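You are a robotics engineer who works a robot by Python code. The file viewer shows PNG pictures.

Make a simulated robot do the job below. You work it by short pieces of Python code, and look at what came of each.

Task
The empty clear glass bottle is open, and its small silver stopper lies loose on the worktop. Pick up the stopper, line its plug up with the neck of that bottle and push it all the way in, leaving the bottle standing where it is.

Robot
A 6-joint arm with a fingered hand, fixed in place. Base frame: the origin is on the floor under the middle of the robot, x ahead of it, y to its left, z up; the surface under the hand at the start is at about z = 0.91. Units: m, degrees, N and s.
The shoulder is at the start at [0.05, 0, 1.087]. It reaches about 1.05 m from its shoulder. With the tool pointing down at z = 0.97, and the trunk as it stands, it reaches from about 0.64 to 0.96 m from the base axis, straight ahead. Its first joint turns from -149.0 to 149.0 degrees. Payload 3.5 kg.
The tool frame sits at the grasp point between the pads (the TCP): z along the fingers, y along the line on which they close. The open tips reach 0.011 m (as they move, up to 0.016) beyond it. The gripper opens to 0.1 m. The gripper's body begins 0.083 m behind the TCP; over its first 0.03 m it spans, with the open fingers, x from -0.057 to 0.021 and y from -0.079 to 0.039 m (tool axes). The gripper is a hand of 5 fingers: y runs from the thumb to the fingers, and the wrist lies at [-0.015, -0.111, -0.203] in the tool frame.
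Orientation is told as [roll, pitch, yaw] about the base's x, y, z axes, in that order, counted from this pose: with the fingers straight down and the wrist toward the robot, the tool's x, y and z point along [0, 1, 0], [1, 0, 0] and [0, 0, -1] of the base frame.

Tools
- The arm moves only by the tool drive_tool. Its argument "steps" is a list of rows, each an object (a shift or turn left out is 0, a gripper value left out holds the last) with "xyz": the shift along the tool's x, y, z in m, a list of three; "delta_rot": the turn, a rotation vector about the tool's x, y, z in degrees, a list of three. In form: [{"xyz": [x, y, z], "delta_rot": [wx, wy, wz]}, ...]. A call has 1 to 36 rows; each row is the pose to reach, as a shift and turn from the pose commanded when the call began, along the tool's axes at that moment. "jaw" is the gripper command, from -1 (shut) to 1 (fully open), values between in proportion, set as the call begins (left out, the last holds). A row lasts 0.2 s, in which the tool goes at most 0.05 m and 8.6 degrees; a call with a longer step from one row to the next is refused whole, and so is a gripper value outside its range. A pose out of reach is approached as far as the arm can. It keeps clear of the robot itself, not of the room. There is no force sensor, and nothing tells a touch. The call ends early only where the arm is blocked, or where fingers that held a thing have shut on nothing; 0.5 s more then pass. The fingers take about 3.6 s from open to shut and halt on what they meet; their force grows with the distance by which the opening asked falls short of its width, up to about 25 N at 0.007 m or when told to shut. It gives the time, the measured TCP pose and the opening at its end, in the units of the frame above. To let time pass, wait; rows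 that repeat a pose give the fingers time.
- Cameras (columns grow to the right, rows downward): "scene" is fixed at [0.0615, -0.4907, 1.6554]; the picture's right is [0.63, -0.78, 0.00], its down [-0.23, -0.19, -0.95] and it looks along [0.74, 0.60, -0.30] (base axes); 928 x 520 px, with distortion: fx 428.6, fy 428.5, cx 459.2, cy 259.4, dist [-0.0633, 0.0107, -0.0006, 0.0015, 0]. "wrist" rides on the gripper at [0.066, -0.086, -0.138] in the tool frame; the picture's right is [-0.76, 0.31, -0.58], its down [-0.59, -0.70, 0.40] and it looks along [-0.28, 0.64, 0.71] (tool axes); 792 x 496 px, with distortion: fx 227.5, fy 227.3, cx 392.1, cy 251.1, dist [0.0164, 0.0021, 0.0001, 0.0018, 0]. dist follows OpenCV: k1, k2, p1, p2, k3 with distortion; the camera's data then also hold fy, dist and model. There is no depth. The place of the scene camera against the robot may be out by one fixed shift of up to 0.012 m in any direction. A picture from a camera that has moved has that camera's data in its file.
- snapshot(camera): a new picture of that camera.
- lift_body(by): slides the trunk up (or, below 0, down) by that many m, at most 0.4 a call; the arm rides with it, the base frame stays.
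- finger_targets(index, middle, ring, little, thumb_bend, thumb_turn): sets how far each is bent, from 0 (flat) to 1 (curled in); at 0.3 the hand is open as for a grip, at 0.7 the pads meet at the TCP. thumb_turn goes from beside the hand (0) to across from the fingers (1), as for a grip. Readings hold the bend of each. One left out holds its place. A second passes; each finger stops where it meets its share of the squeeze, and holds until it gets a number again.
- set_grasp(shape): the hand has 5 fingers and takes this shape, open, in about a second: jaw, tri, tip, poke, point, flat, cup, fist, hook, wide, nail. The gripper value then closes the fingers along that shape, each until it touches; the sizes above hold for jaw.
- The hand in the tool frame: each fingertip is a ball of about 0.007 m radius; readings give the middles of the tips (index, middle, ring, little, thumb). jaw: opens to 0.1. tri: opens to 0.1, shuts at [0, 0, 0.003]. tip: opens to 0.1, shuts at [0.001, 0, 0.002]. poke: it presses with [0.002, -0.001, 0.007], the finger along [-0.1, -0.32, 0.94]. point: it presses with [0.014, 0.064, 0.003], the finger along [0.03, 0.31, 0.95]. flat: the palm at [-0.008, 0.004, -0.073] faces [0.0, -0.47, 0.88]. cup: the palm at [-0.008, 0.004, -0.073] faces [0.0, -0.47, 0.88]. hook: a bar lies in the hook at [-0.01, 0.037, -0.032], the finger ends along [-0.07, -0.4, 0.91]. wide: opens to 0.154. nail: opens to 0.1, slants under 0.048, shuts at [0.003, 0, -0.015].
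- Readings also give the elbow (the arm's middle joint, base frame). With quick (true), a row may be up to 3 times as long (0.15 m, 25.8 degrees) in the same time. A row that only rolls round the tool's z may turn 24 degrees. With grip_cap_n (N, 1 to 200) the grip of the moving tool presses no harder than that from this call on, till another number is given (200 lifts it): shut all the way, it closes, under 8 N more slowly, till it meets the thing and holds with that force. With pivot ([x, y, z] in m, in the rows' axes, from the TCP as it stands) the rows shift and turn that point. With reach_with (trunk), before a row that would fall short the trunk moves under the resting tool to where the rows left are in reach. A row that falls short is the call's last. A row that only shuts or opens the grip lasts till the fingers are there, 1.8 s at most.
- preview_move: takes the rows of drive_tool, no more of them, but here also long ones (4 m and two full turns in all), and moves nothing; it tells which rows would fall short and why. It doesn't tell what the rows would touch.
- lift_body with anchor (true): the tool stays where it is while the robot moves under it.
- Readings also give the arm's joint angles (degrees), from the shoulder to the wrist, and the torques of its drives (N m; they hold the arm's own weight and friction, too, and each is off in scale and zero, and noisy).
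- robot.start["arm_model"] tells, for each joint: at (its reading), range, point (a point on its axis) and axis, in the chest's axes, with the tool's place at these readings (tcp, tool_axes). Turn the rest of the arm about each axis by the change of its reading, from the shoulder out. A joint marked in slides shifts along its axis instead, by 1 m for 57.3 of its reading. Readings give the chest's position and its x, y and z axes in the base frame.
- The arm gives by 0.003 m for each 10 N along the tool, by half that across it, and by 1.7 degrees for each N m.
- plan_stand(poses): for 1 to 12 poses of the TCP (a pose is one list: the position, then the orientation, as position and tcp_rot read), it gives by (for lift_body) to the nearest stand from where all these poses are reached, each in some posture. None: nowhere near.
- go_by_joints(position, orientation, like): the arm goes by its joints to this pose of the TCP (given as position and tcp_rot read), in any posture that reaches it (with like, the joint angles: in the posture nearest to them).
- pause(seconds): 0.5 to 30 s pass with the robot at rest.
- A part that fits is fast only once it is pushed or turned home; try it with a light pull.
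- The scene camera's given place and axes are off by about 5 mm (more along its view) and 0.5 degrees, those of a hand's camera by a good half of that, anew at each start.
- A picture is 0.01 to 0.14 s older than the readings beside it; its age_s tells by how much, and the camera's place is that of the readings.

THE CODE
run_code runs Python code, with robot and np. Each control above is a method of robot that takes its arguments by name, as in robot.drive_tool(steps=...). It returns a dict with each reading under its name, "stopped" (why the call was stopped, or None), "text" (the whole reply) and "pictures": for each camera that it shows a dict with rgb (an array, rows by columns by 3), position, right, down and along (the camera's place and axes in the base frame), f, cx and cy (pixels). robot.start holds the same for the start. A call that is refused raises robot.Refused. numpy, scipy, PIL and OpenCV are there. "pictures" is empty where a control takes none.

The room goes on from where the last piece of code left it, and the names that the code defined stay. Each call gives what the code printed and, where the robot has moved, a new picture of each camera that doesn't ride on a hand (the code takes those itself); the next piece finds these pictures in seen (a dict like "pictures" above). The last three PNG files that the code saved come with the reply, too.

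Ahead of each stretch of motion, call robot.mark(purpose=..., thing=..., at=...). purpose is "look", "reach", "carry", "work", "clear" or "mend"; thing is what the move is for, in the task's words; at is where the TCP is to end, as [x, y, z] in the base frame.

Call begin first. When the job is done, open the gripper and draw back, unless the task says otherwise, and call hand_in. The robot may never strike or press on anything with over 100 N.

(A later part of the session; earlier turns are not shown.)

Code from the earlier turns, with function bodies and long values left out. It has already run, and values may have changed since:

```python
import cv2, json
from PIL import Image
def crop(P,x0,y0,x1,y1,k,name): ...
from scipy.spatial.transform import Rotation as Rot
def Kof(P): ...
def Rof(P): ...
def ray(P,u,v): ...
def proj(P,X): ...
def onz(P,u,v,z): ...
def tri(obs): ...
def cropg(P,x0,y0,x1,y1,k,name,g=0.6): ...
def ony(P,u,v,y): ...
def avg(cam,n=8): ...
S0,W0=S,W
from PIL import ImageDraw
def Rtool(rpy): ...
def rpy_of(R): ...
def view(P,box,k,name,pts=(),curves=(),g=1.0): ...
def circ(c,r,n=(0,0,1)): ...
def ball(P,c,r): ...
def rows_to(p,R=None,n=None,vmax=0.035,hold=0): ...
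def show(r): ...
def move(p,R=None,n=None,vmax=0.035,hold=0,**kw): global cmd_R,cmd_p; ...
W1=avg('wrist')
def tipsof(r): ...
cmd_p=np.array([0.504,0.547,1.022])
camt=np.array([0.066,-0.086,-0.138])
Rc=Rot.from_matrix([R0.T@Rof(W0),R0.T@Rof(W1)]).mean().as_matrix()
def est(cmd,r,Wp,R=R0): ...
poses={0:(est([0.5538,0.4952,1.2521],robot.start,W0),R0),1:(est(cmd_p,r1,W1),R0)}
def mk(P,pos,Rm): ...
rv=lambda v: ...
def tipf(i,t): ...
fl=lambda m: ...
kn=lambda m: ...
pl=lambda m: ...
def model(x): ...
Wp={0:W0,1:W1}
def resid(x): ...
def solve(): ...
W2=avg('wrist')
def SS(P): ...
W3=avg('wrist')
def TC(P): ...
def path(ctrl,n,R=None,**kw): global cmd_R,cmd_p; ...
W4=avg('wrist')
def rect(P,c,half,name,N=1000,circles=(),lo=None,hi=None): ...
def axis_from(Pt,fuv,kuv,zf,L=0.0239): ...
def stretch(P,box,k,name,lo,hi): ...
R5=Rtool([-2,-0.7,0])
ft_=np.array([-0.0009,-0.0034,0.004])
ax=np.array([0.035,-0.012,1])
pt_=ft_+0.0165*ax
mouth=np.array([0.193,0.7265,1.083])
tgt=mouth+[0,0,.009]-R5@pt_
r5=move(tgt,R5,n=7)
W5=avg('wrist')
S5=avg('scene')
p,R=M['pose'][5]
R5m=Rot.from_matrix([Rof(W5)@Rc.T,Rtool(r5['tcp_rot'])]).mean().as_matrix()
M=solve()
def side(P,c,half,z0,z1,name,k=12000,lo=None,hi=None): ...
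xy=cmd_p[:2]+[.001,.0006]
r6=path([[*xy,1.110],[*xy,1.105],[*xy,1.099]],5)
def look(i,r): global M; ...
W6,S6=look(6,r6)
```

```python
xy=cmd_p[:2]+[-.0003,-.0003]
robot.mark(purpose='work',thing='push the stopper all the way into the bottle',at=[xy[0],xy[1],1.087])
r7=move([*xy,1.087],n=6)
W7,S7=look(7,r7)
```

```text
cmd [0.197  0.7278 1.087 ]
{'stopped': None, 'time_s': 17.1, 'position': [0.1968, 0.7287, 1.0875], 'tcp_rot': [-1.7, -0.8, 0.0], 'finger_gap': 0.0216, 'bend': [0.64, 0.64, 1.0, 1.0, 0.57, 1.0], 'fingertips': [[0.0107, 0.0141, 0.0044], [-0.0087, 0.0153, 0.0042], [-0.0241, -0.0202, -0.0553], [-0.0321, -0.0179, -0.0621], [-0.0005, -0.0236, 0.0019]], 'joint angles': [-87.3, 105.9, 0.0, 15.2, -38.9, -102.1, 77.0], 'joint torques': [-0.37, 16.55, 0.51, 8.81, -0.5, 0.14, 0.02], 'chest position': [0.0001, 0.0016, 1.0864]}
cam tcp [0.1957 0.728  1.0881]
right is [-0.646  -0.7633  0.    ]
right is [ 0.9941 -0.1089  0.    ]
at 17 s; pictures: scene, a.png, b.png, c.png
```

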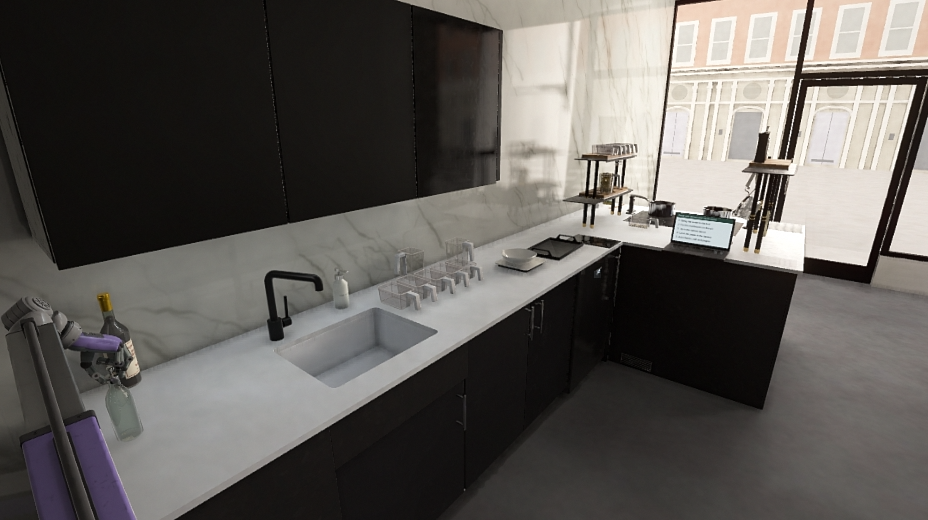

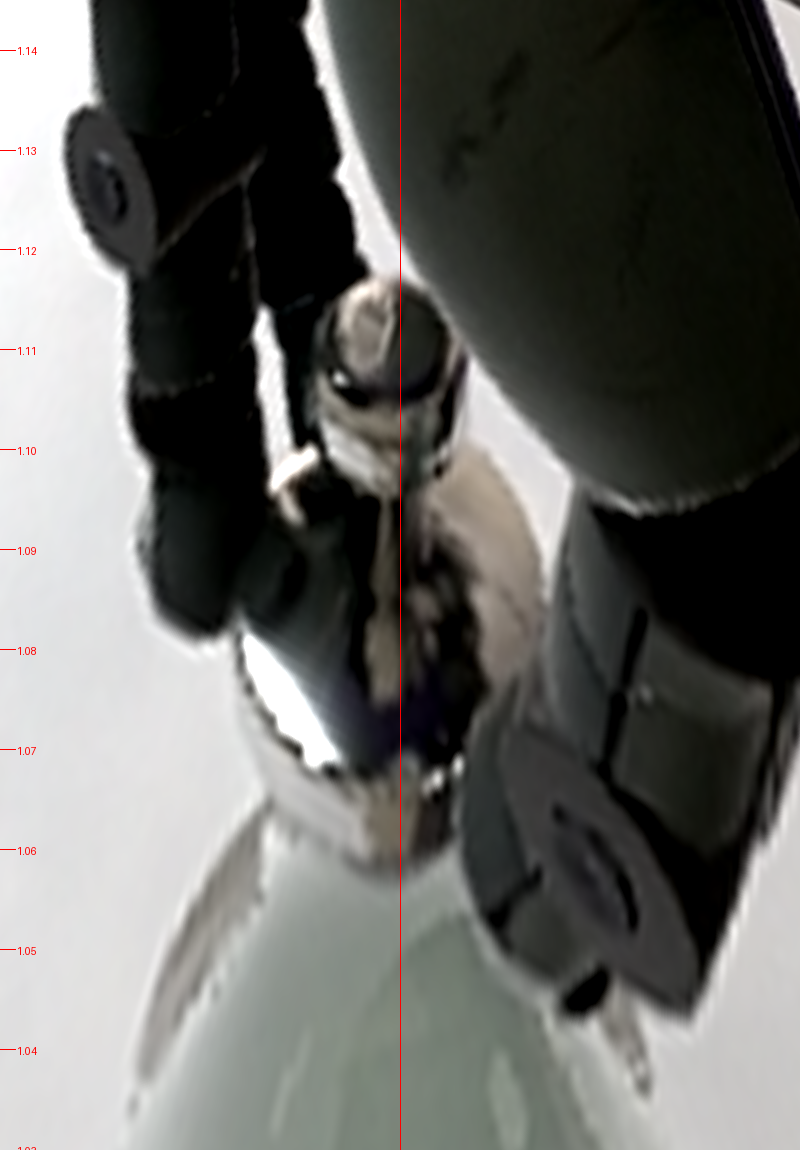

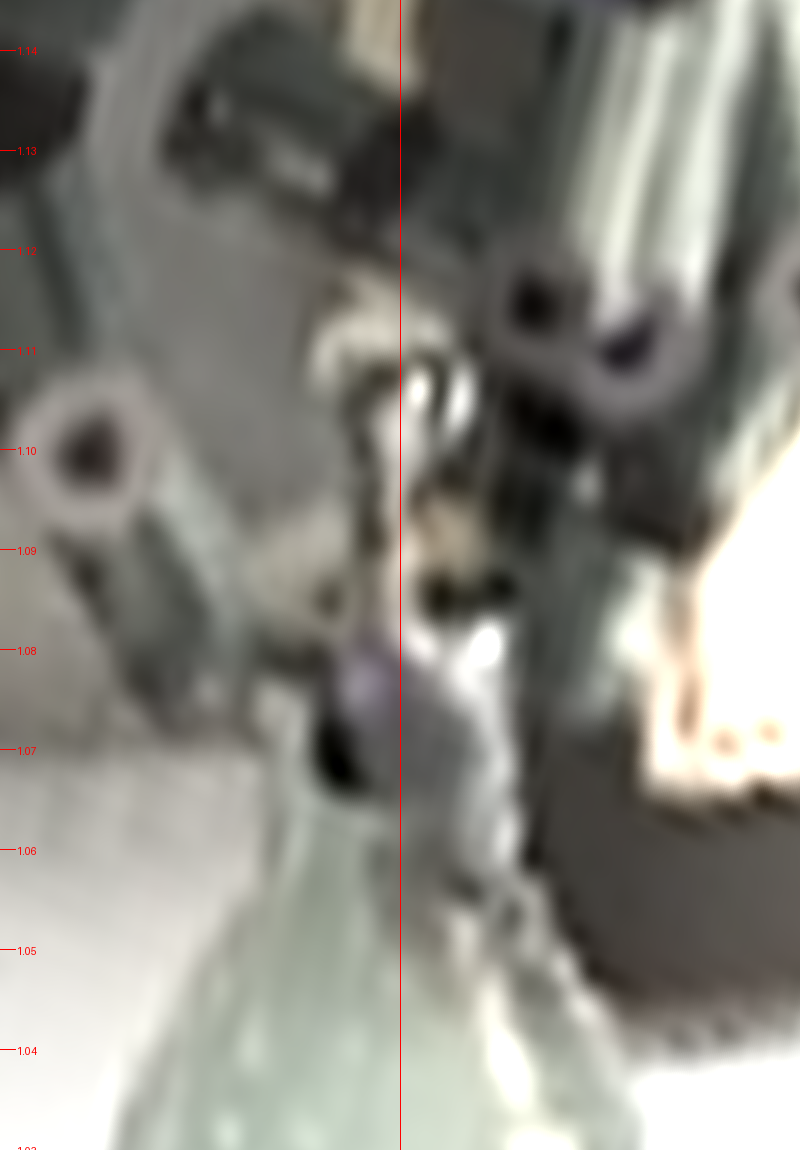

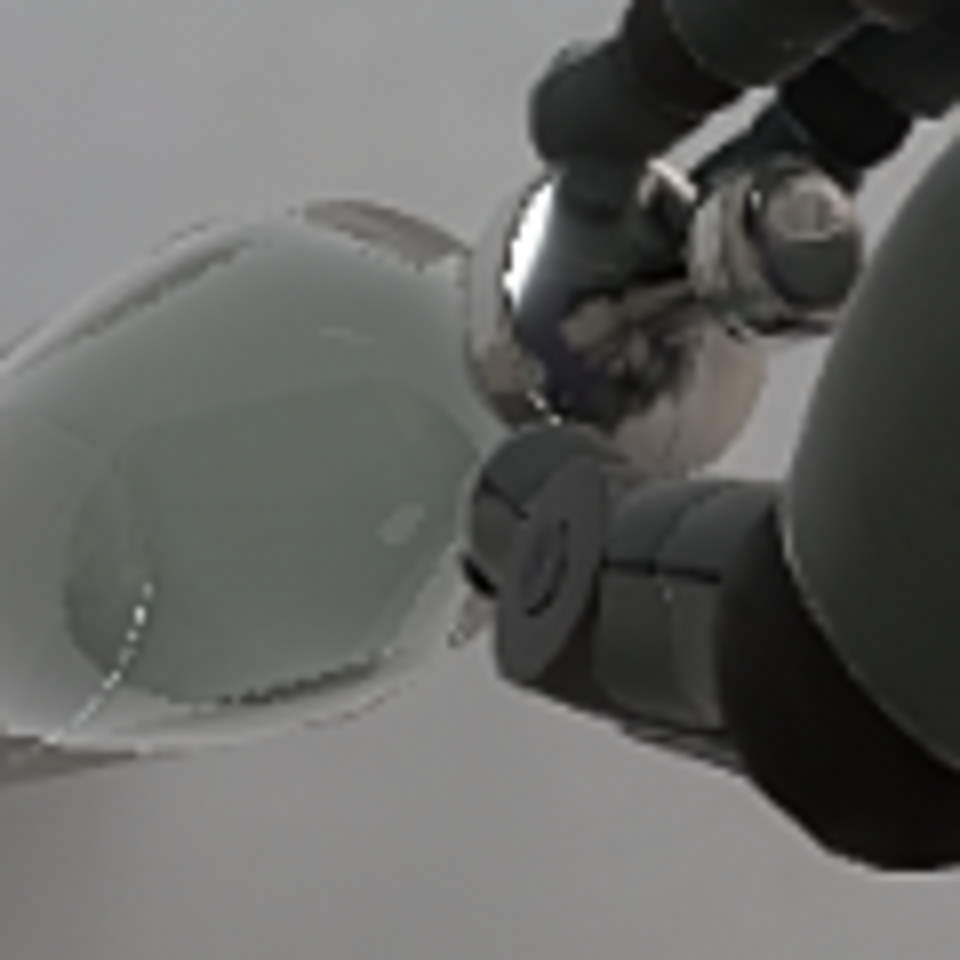

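```python
robot.mark(purpose='work',thing='press the stopper home in the bottle',at=[xy[0],xy[1],1.083])
r8=move([*xy,1.083],n=3)
W8,S8=look(8,r8)
```

```text
cmd [0.197  0.7278 1.083 ]
{'stopped': None, 'time_s': 17.9, 'position': [0.1969, 0.7282, 1.086], 'tcp_rot': [-1.7, -0.9, 0.0], 'finger_gap': 0.0215, 'bend': [0.64, 0.64, 1.0, 1.0, 0.56, 1.0], 'fingertips': [[0.0091, 0.0143, 0.004], [-0.01, 0.0139, 0.0038], [-0.0241, -0.0202, -0.0553], [-0.0321, -0.0179, -0.0621], [0.0007, -0.0241, 0.0022]], 'joint angles': [-87.3, 105.8, 0.0, 15.2, -38.9, -102.0, 77.1], 'joint torques': [-0.29, 12.1, 0.52, 6.0, 0.09, -0.3, -0.03], 'chest position': [-0.0001, 0.0013, 1.0865]}
cam tcp [0.1954 0.7266 1.0868]
right is [-0.6424 -0.7663  0.    ]
right is [ 0.9941 -0.1089  0.    ]
at 18 s; pictures: scene, a.png, b.png, c.png
```

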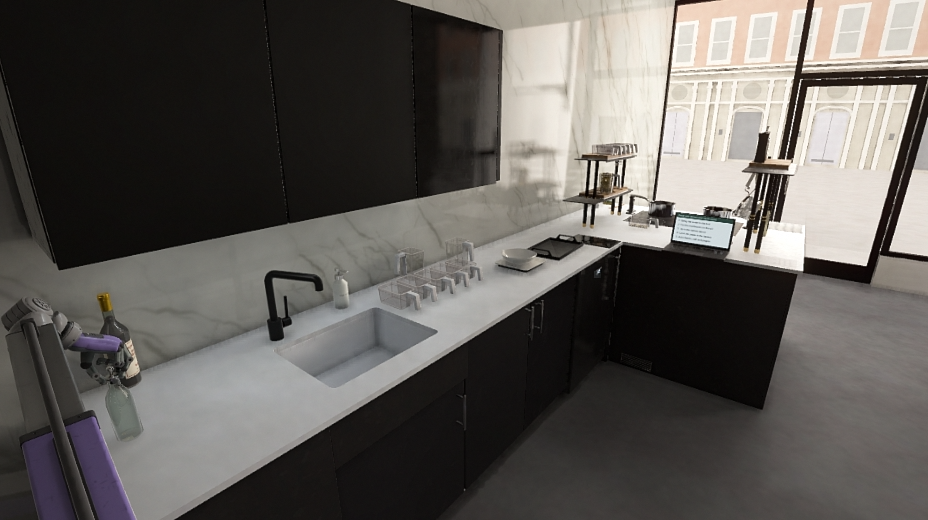

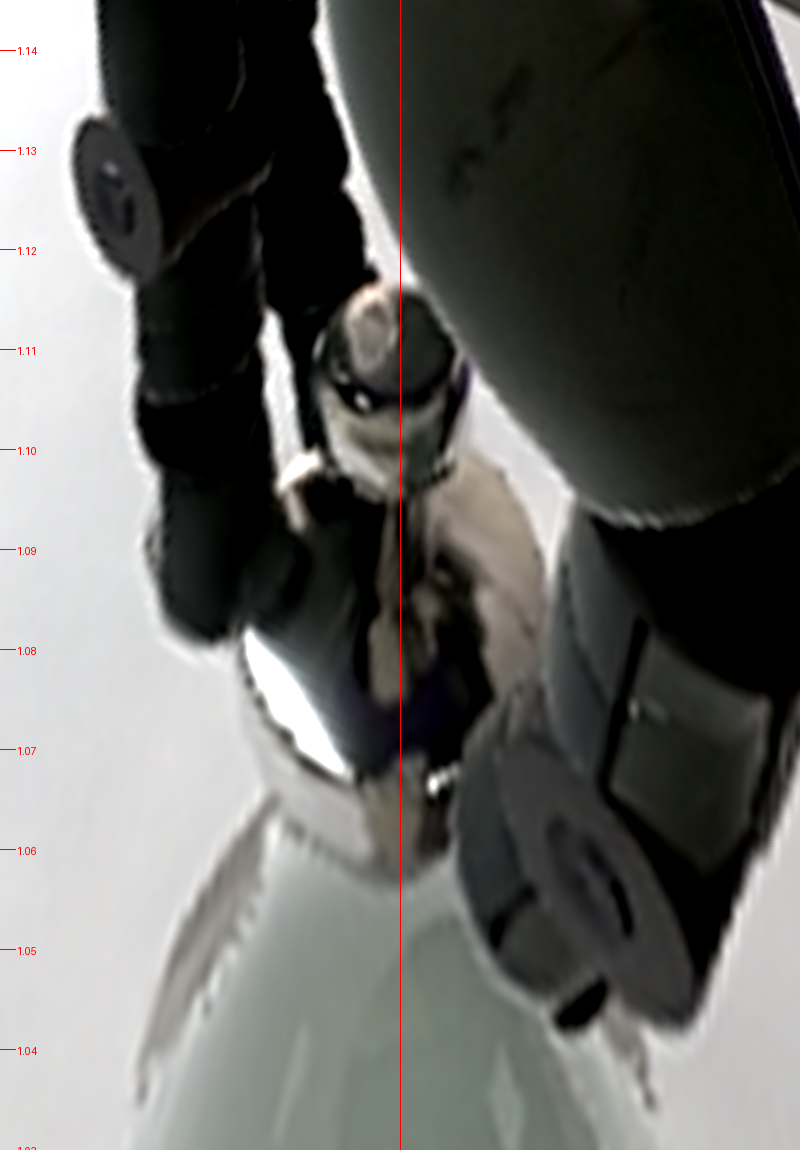

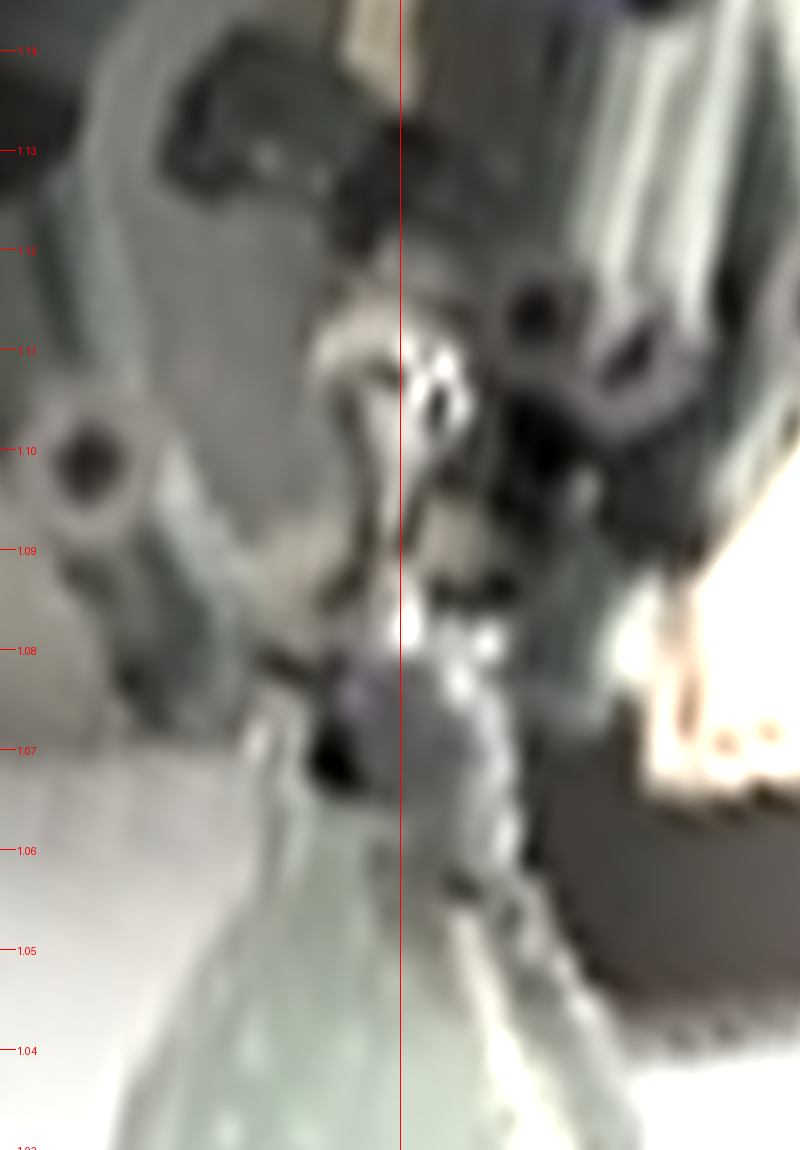

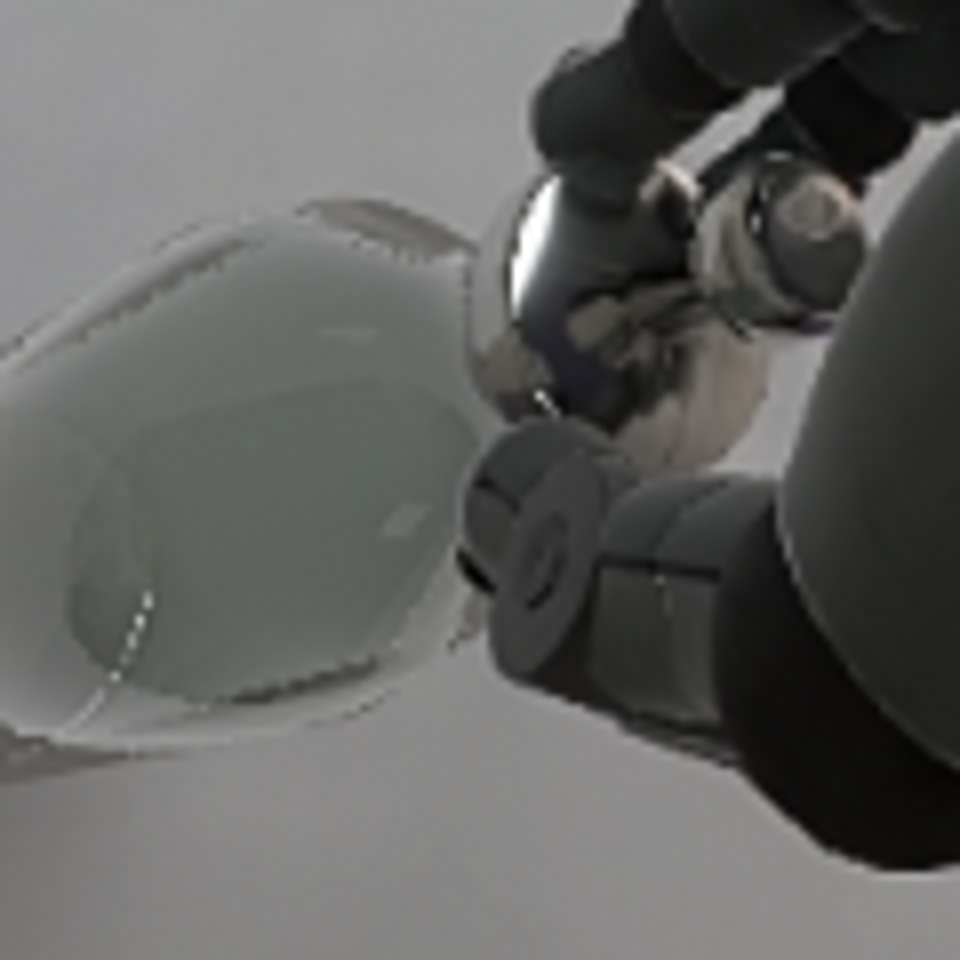

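```python
robot.mark(purpose='work',thing='press the stopper home in the bottle',at=[xy[0],xy[1],1.0803])
r9=move([*xy,1.0803],n=2)
W9,S9=look(9,r9)
```

```text
cmd [0.197  0.7278 1.0803]
{'stopped': None, 'time_s': 18.5, 'position': [0.1974, 0.727, 1.0857], 'tcp_rot': [-1.7, -0.9, 0.0], 'finger_gap': 0.0215, 'bend': [0.64, 0.65, 1.0, 1.0, 0.56, 1.0], 'fingertips': [[0.0091, 0.0143, 0.004], [-0.0098, 0.0142, 0.0025], [-0.0241, -0.0202, -0.0553], [-0.0321, -0.0179, -0.0621], [0.0007, -0.0241, 0.0022]], 'joint angles': [-87.3, 105.7, 0.0, 15.2, -38.9, -101.9, 77.2], 'joint torques': [-0.71, 9.23, 0.7, 4.66, 0.49, -0.32, -0.06], 'chest position': [-0.0015, 0.0024, 1.0855]}
cam tcp [0.195  0.7261 1.0853]
right is [-0.6386 -0.7695  0.    ]
right is [ 0.9941 -0.1089  0.    ]
at 19 s; pictures: scene, a.png, b.png, c.png
```

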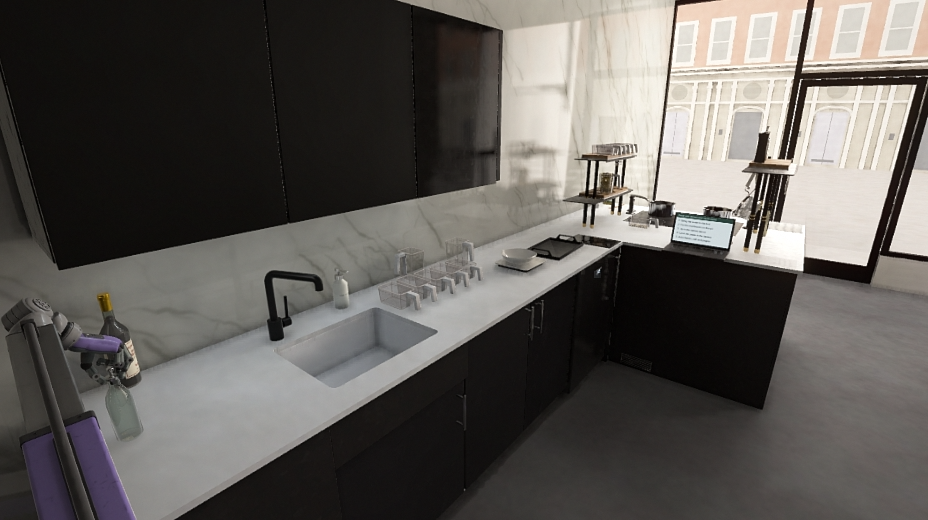

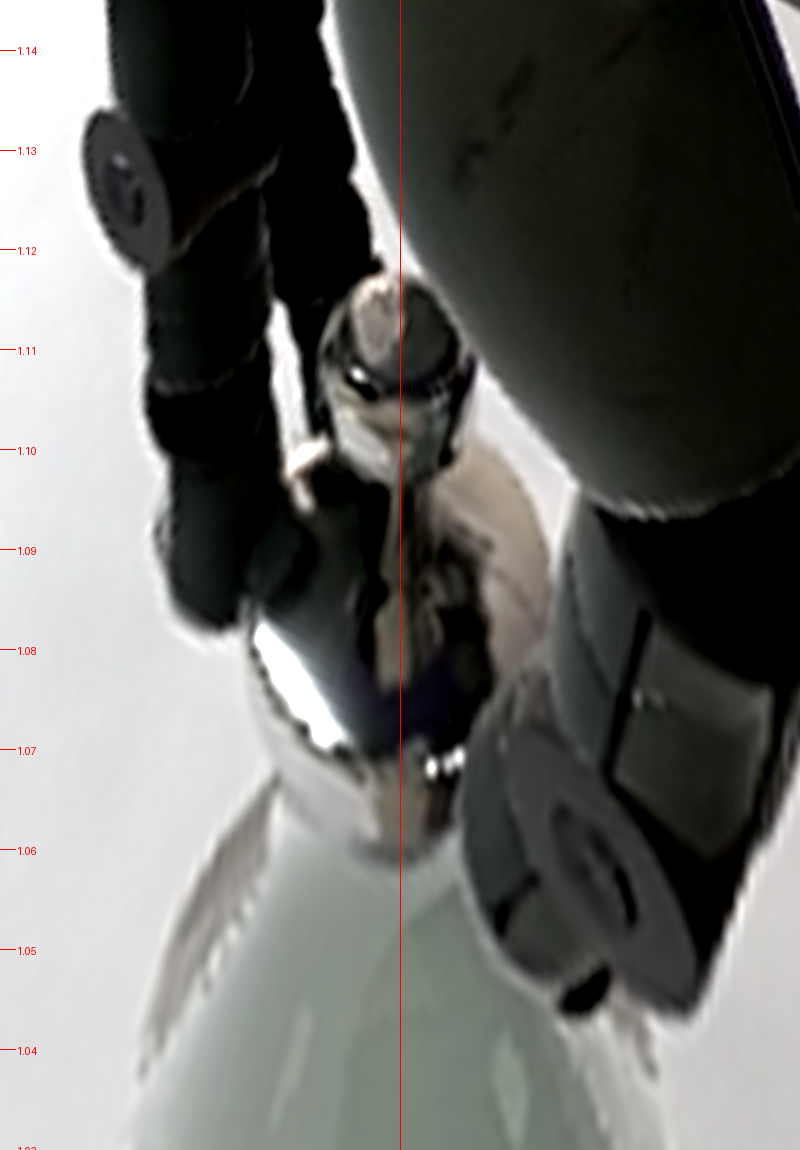

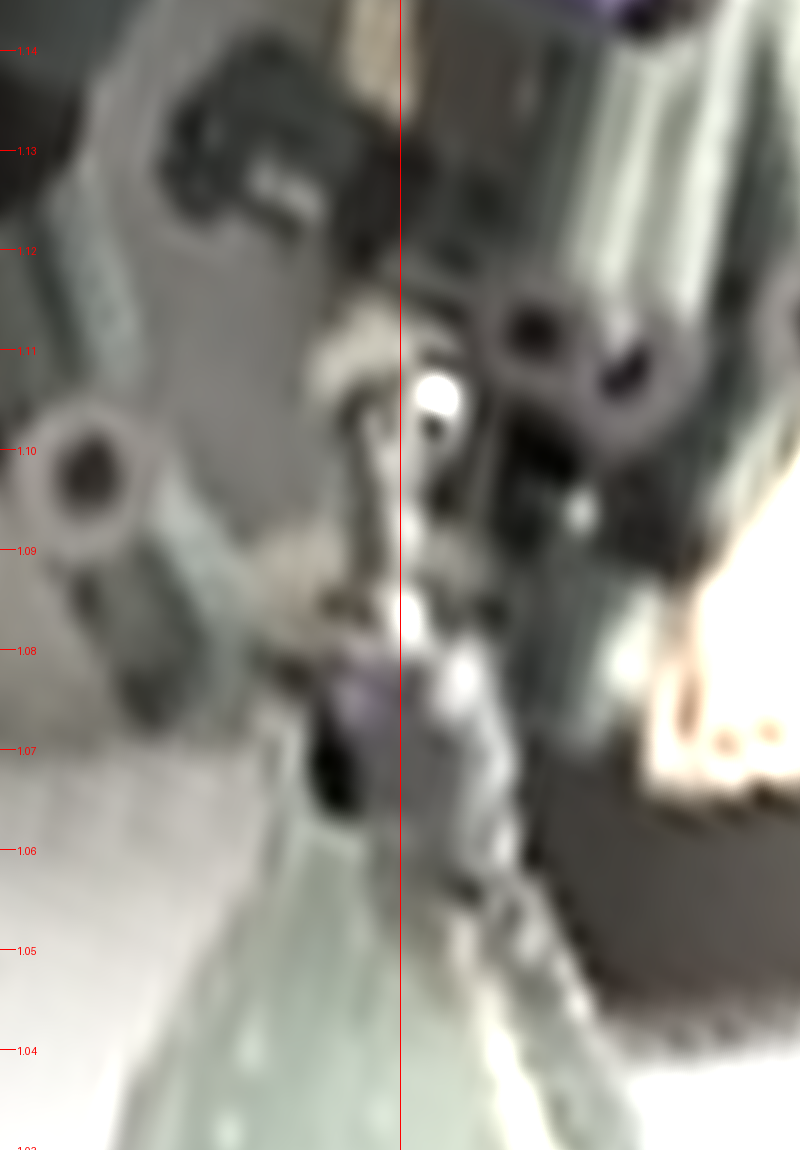

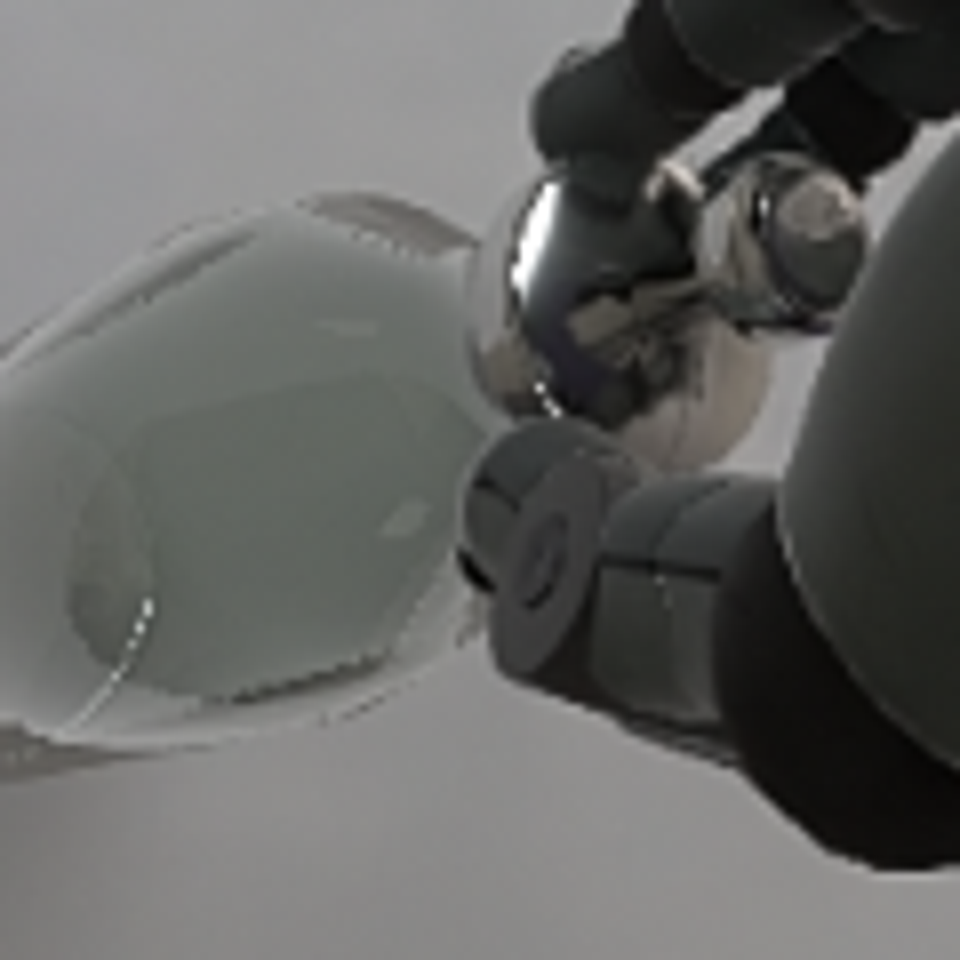

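```python
def shift(A,B,box):
    x0,y0,x1,y1=box
    g=lambda P:cv2.GaussianBlur(np.asarray(P['rgb'],np.float32).mean(2),(0,0),.8)
    a,b=g(A),g(B);t=a[y0:y1,x0:x1];w=np.array([[1,0,x0],[0,1,y0]],np.float32)
    res=cv2.matchTemplate(b[y0-12:y1+12,x0-14:x1+14],t,cv2.TM_CCOEFF_NORMED);_,_,_,l=cv2.minMaxLoc(res);w[0,2]+=l[0]-14;w[1,2]+=l[1]-12
    c,w=cv2.findTransformECC(t,b,w,cv2.MOTION_TRANSLATION,(3,200,1e-7),None,1);return np.round([w[0,2]-x0,w[1,2]-y0,c],2)
for n_,(A,B) in {'6-7':(W7,W6),'7-8':(W7,W8),'8-9':(W8,W9)}.items():
    print(n_,'shoulder',shift(A,B,(325,280,364,298)),'low',shift(A,B,(328,337,362,355)),'knob',shift(A,B,(398,281,416,300)),'flange',shift(A,B,(372,284,400,310)))
print('px per mm down of camera: shoulder',proj(W8,[.193,.7265,1.031])-proj(W8,[.193,.7265,1.030]),'flange',proj(W8,[.193,.7265,1.086])-proj(W8,[.193,.7265,1.085]))
for n_,(A,B) in {'5-6':(SS(S5),S6),'6-7':(S6,S7),'7-8':(S7,S8),'8-9':(S8,S9)}.items(): print(n_,'hand',shift(A,B,(62,322,100,350)),'bottle',shift(A,B,(104,395,142,442)))
print(proj(S8,[.17,.72,1.179])-proj(S8,[.17,.72,1.18]))
P=M['W'][5];p,R=M['pose'][5];f=p+R@ft_;print(p,f)
Q=dict(P);Q['rgb']=np.clip((P['rgb']-70)/90,0,1)*255
view(Q,(345,275,405,330),16,'a.png')
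view(Q,(345,275,405,330),16,'b.png',curves=[circ([.193,.7267,1.080],.0135),circ([.193,.7267,1.080],.009),circ(f-[0,0,.003],.0153)])
```

```text
6-7 shoulder [-4.9   3.53  0.99] low [-4.84  1.38  0.99] knob [-0.11  0.33  0.92] flange [-0.32 -0.17  0.97]
7-8 shoulder [ 0.38 -0.4   1.  ] low [ 0.19 -0.19  1.  ] knob [ 0.79 -0.14  0.97] flange [ 0.51 -0.19  0.99]
8-9 shoulder [ 0.54 -0.62  1.  ] low [ 0.42 -0.29  1.  ] knob [ 0.27 -0.14  0.96] flange [ 0.3  -0.25  0.99]
px per mm down of camera: shoulder [[ 0.5282 -0.218 ]] flange [[ 0.7916 -0.3255]]
5-6 hand [2.05 5.07 0.99] bottle [ 0.01 -0.02  1.  ]
6-7 hand [1.11 4.63 0.99] bottle [ 0.01 -0.02  1.  ]
7-8 hand [0.16 0.42 1.  ] bottle [-0.02  0.02  1.  ]
8-9 hand [0.1  0.59 1.  ] bottle [-0.05  0.03  1.  ]
[[0.1167 0.3791]]
[0.1957 0.7271 1.1128] [0.1923 0.7261 1.1087]
at 19 s; pictures: a.png, b.png
```

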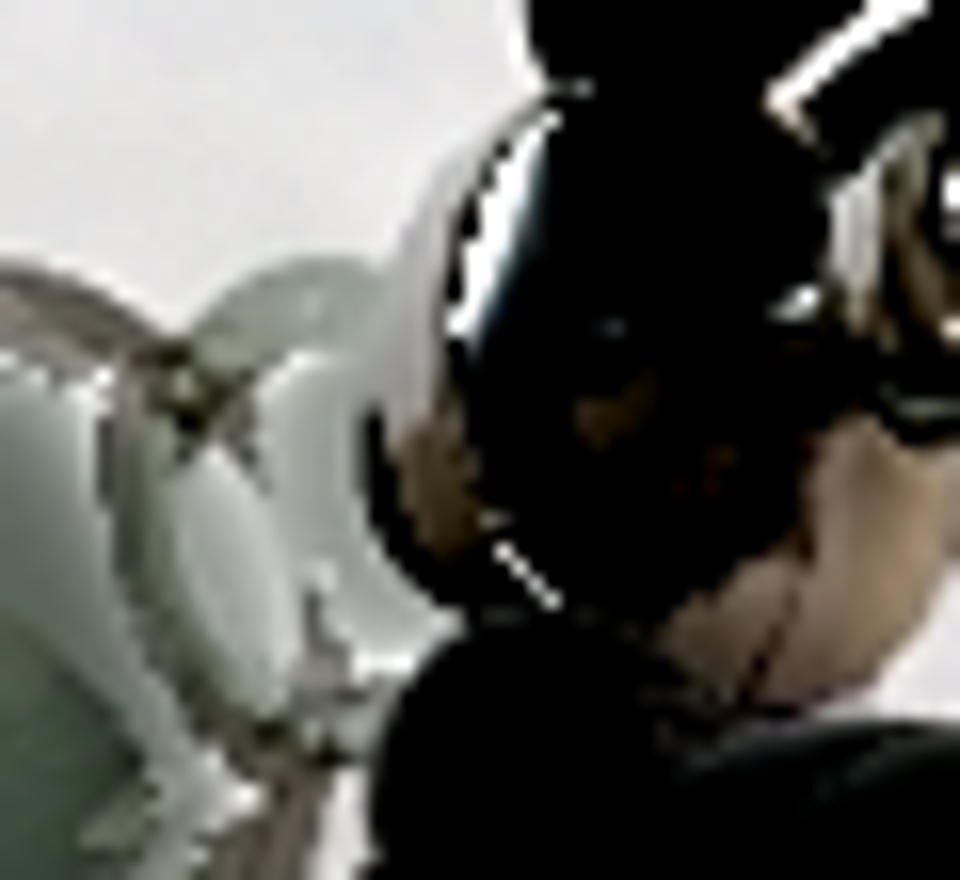

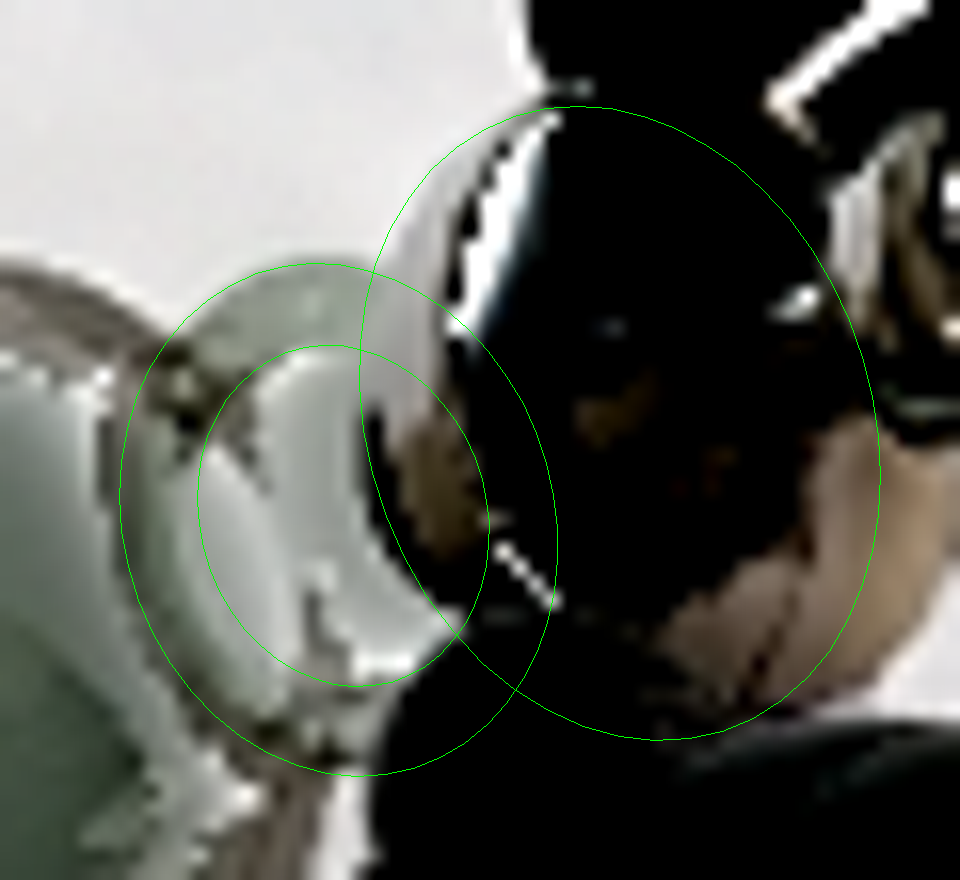

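```python
robot.mark(purpose='work',thing='press the stopper home in the bottle',at=[xy[0],xy[1],1.0773])
r10=move([*xy,1.0773],n=2)
W10,S10=look(10,r10)
def cmp(A,B,SA,SB):
    print('shoulder',shift(A,B,(325,280,364,298)),'low',shift(A,B,(328,337,362,355)),'knob',shift(A,B,(398,281,416,300)),'flange',shift(A,B,(372,284,400,310)))
    print('hand',shift(SA,SB,(62,322,100,350)),'bottle',shift(SA,SB,(104,395,142,442)))
cmp(W9,W10,S9,S10)
```

```text
cmd [0.197  0.7278 1.0773]
{'stopped': None, 'time_s': 19.3, 'position': [0.1973, 0.7273, 1.0839], 'tcp_rot': [-1.6, -0.9, 0.0], 'finger_gap': 0.0217, 'bend': [0.64, 0.65, 1.0, 1.0, 0.56, 1.0], 'fingertips': [[0.0091, 0.0143, 0.004], [-0.0088, 0.014, 0.003], [-0.0241, -0.0202, -0.0553], [-0.0321, -0.0179, -0.0621], [0.0007, -0.0241, 0.0022]], 'joint angles': [-87.3, 105.5, 0.0, 15.2, -38.9, -101.8, 77.3], 'joint torques': [-1.0, 5.27, 0.71, 3.34, 1.35, -0.63, -0.14], 'chest position': [-0.0, 0.0006, 1.0867]}
cam tcp [0.1948 0.7276 1.0849]
right is [-0.6392 -0.769   0.    ]
right is [ 0.9941 -0.1089  0.    ]
shoulder [ 0.47 -0.14  1.  ] low [0.52 0.06 1.  ] knob [ 0.73 -0.47  0.98] flange [ 0.61 -0.21  0.99]
hand [0.04 0.36 1.  ] bottle [ 0.01 -0.02  1.  ]
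at 19 s; pictures: scene, a.png, b.png, c.png
```

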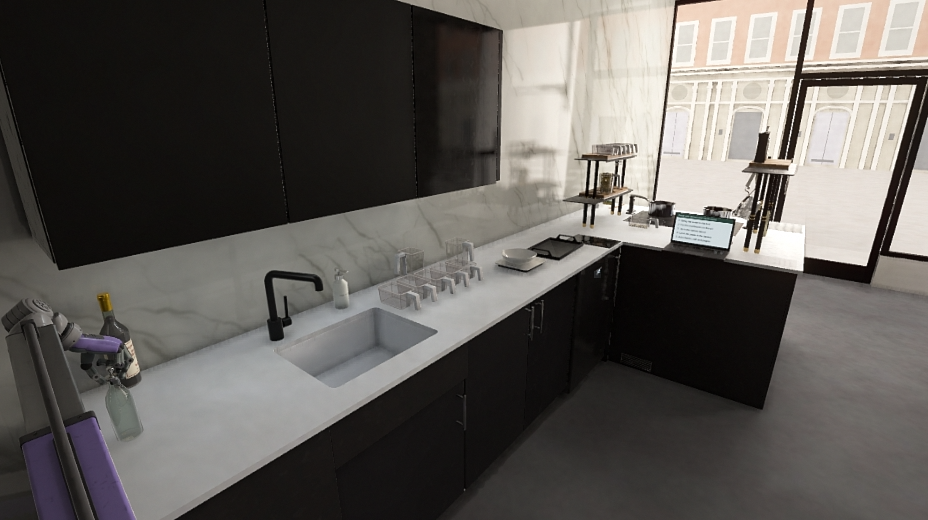

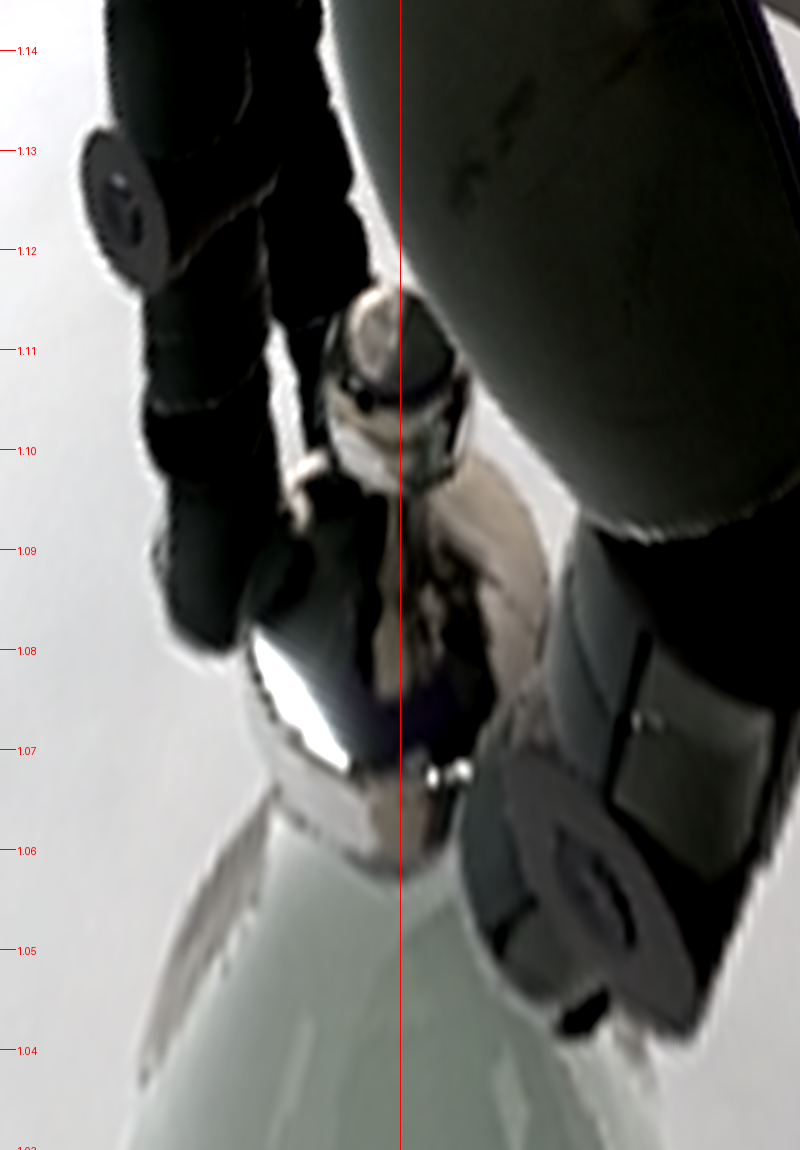

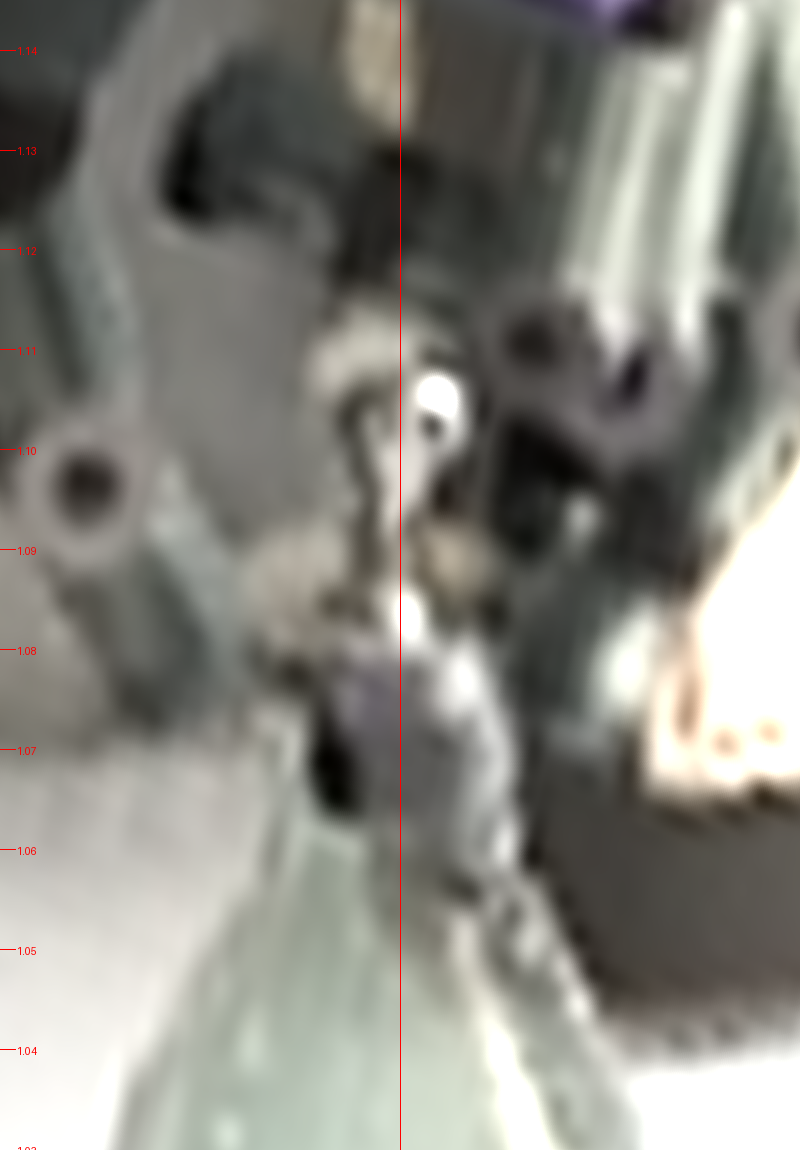

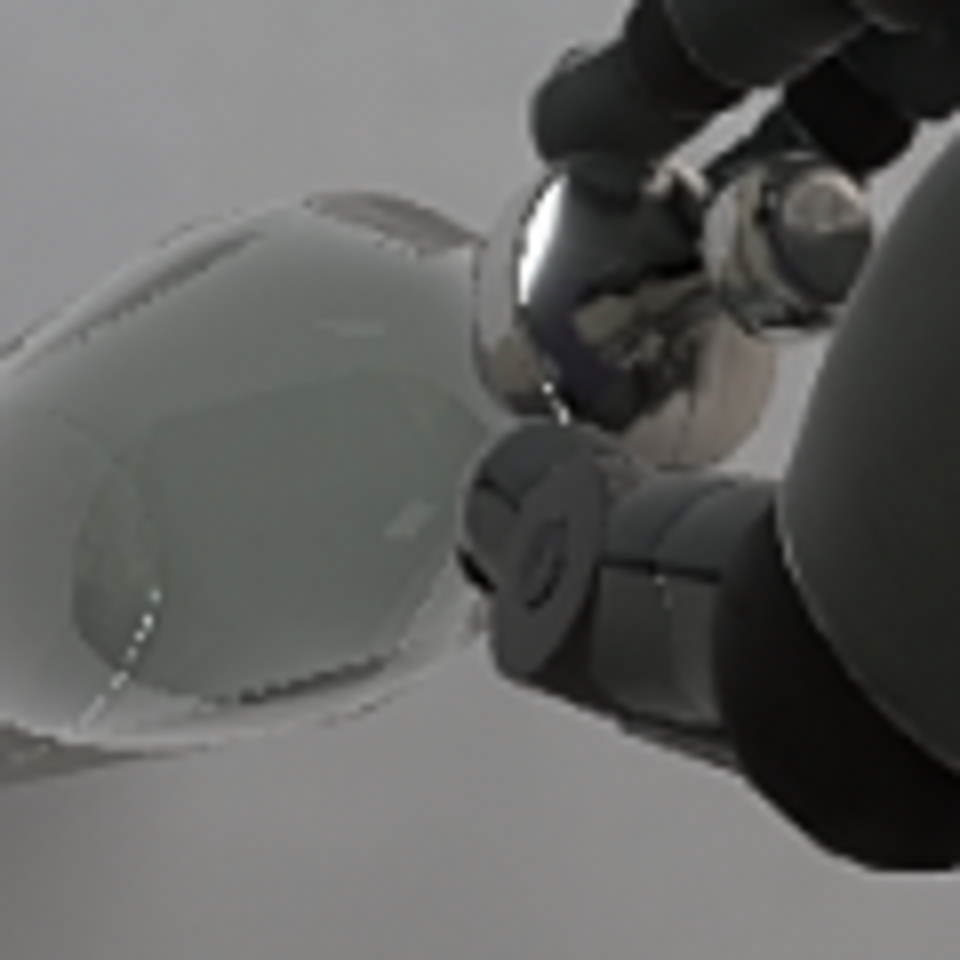

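```python
robot.mark(purpose='work',thing='check the stopper with a light pull',at=[xy[0],xy[1],1.0885])
r11=move([xy[0],xy[1]-.0003,1.0885],n=4)
W11,S11=look(11,r11)
cmp(W10,W11,S10,S11)
```

```text
cmd [0.197  0.7275 1.0885]
{'stopped': None, 'time_s': 20.4, 'position': [0.1963, 0.7275, 1.0882], 'tcp_rot': [-1.8, -0.9, 0.0], 'finger_gap': 0.0206, 'bend': [0.64, 0.64, 1.0, 1.0, 0.57, 1.0], 'fingertips': [[0.0089, 0.0136, 0.0045], [-0.0091, 0.0151, 0.0038], [-0.0241, -0.0202, -0.0553], [-0.0321, -0.0179, -0.0621], [-0.0001, -0.0236, 0.0027]], 'joint angles': [-87.3, 106.0, 0.0, 15.2, -38.8, -102.3, 77.0], 'joint torques': [-0.18, 19.93, 0.68, 9.21, -1.14, 0.23, 0.02], 'chest position': [0.0004, 0.0018, 1.0869]}
cam tcp [0.1965 0.726  1.0883]
right is [-0.6378 -0.7702  0.    ]
right is [ 0.9941 -0.1089  0.    ]
shoulder [-0.89 -0.1   0.99] low [-0.23 -1.43  0.99] knob [-2.47  2.23  0.95] flange [-1.82  1.3   0.98]
hand [-0.38 -1.49  0.99] bottle [ 1.07 -0.36  0.99]
at 21 s; pictures: scene, a.png, b.png, c.png
```

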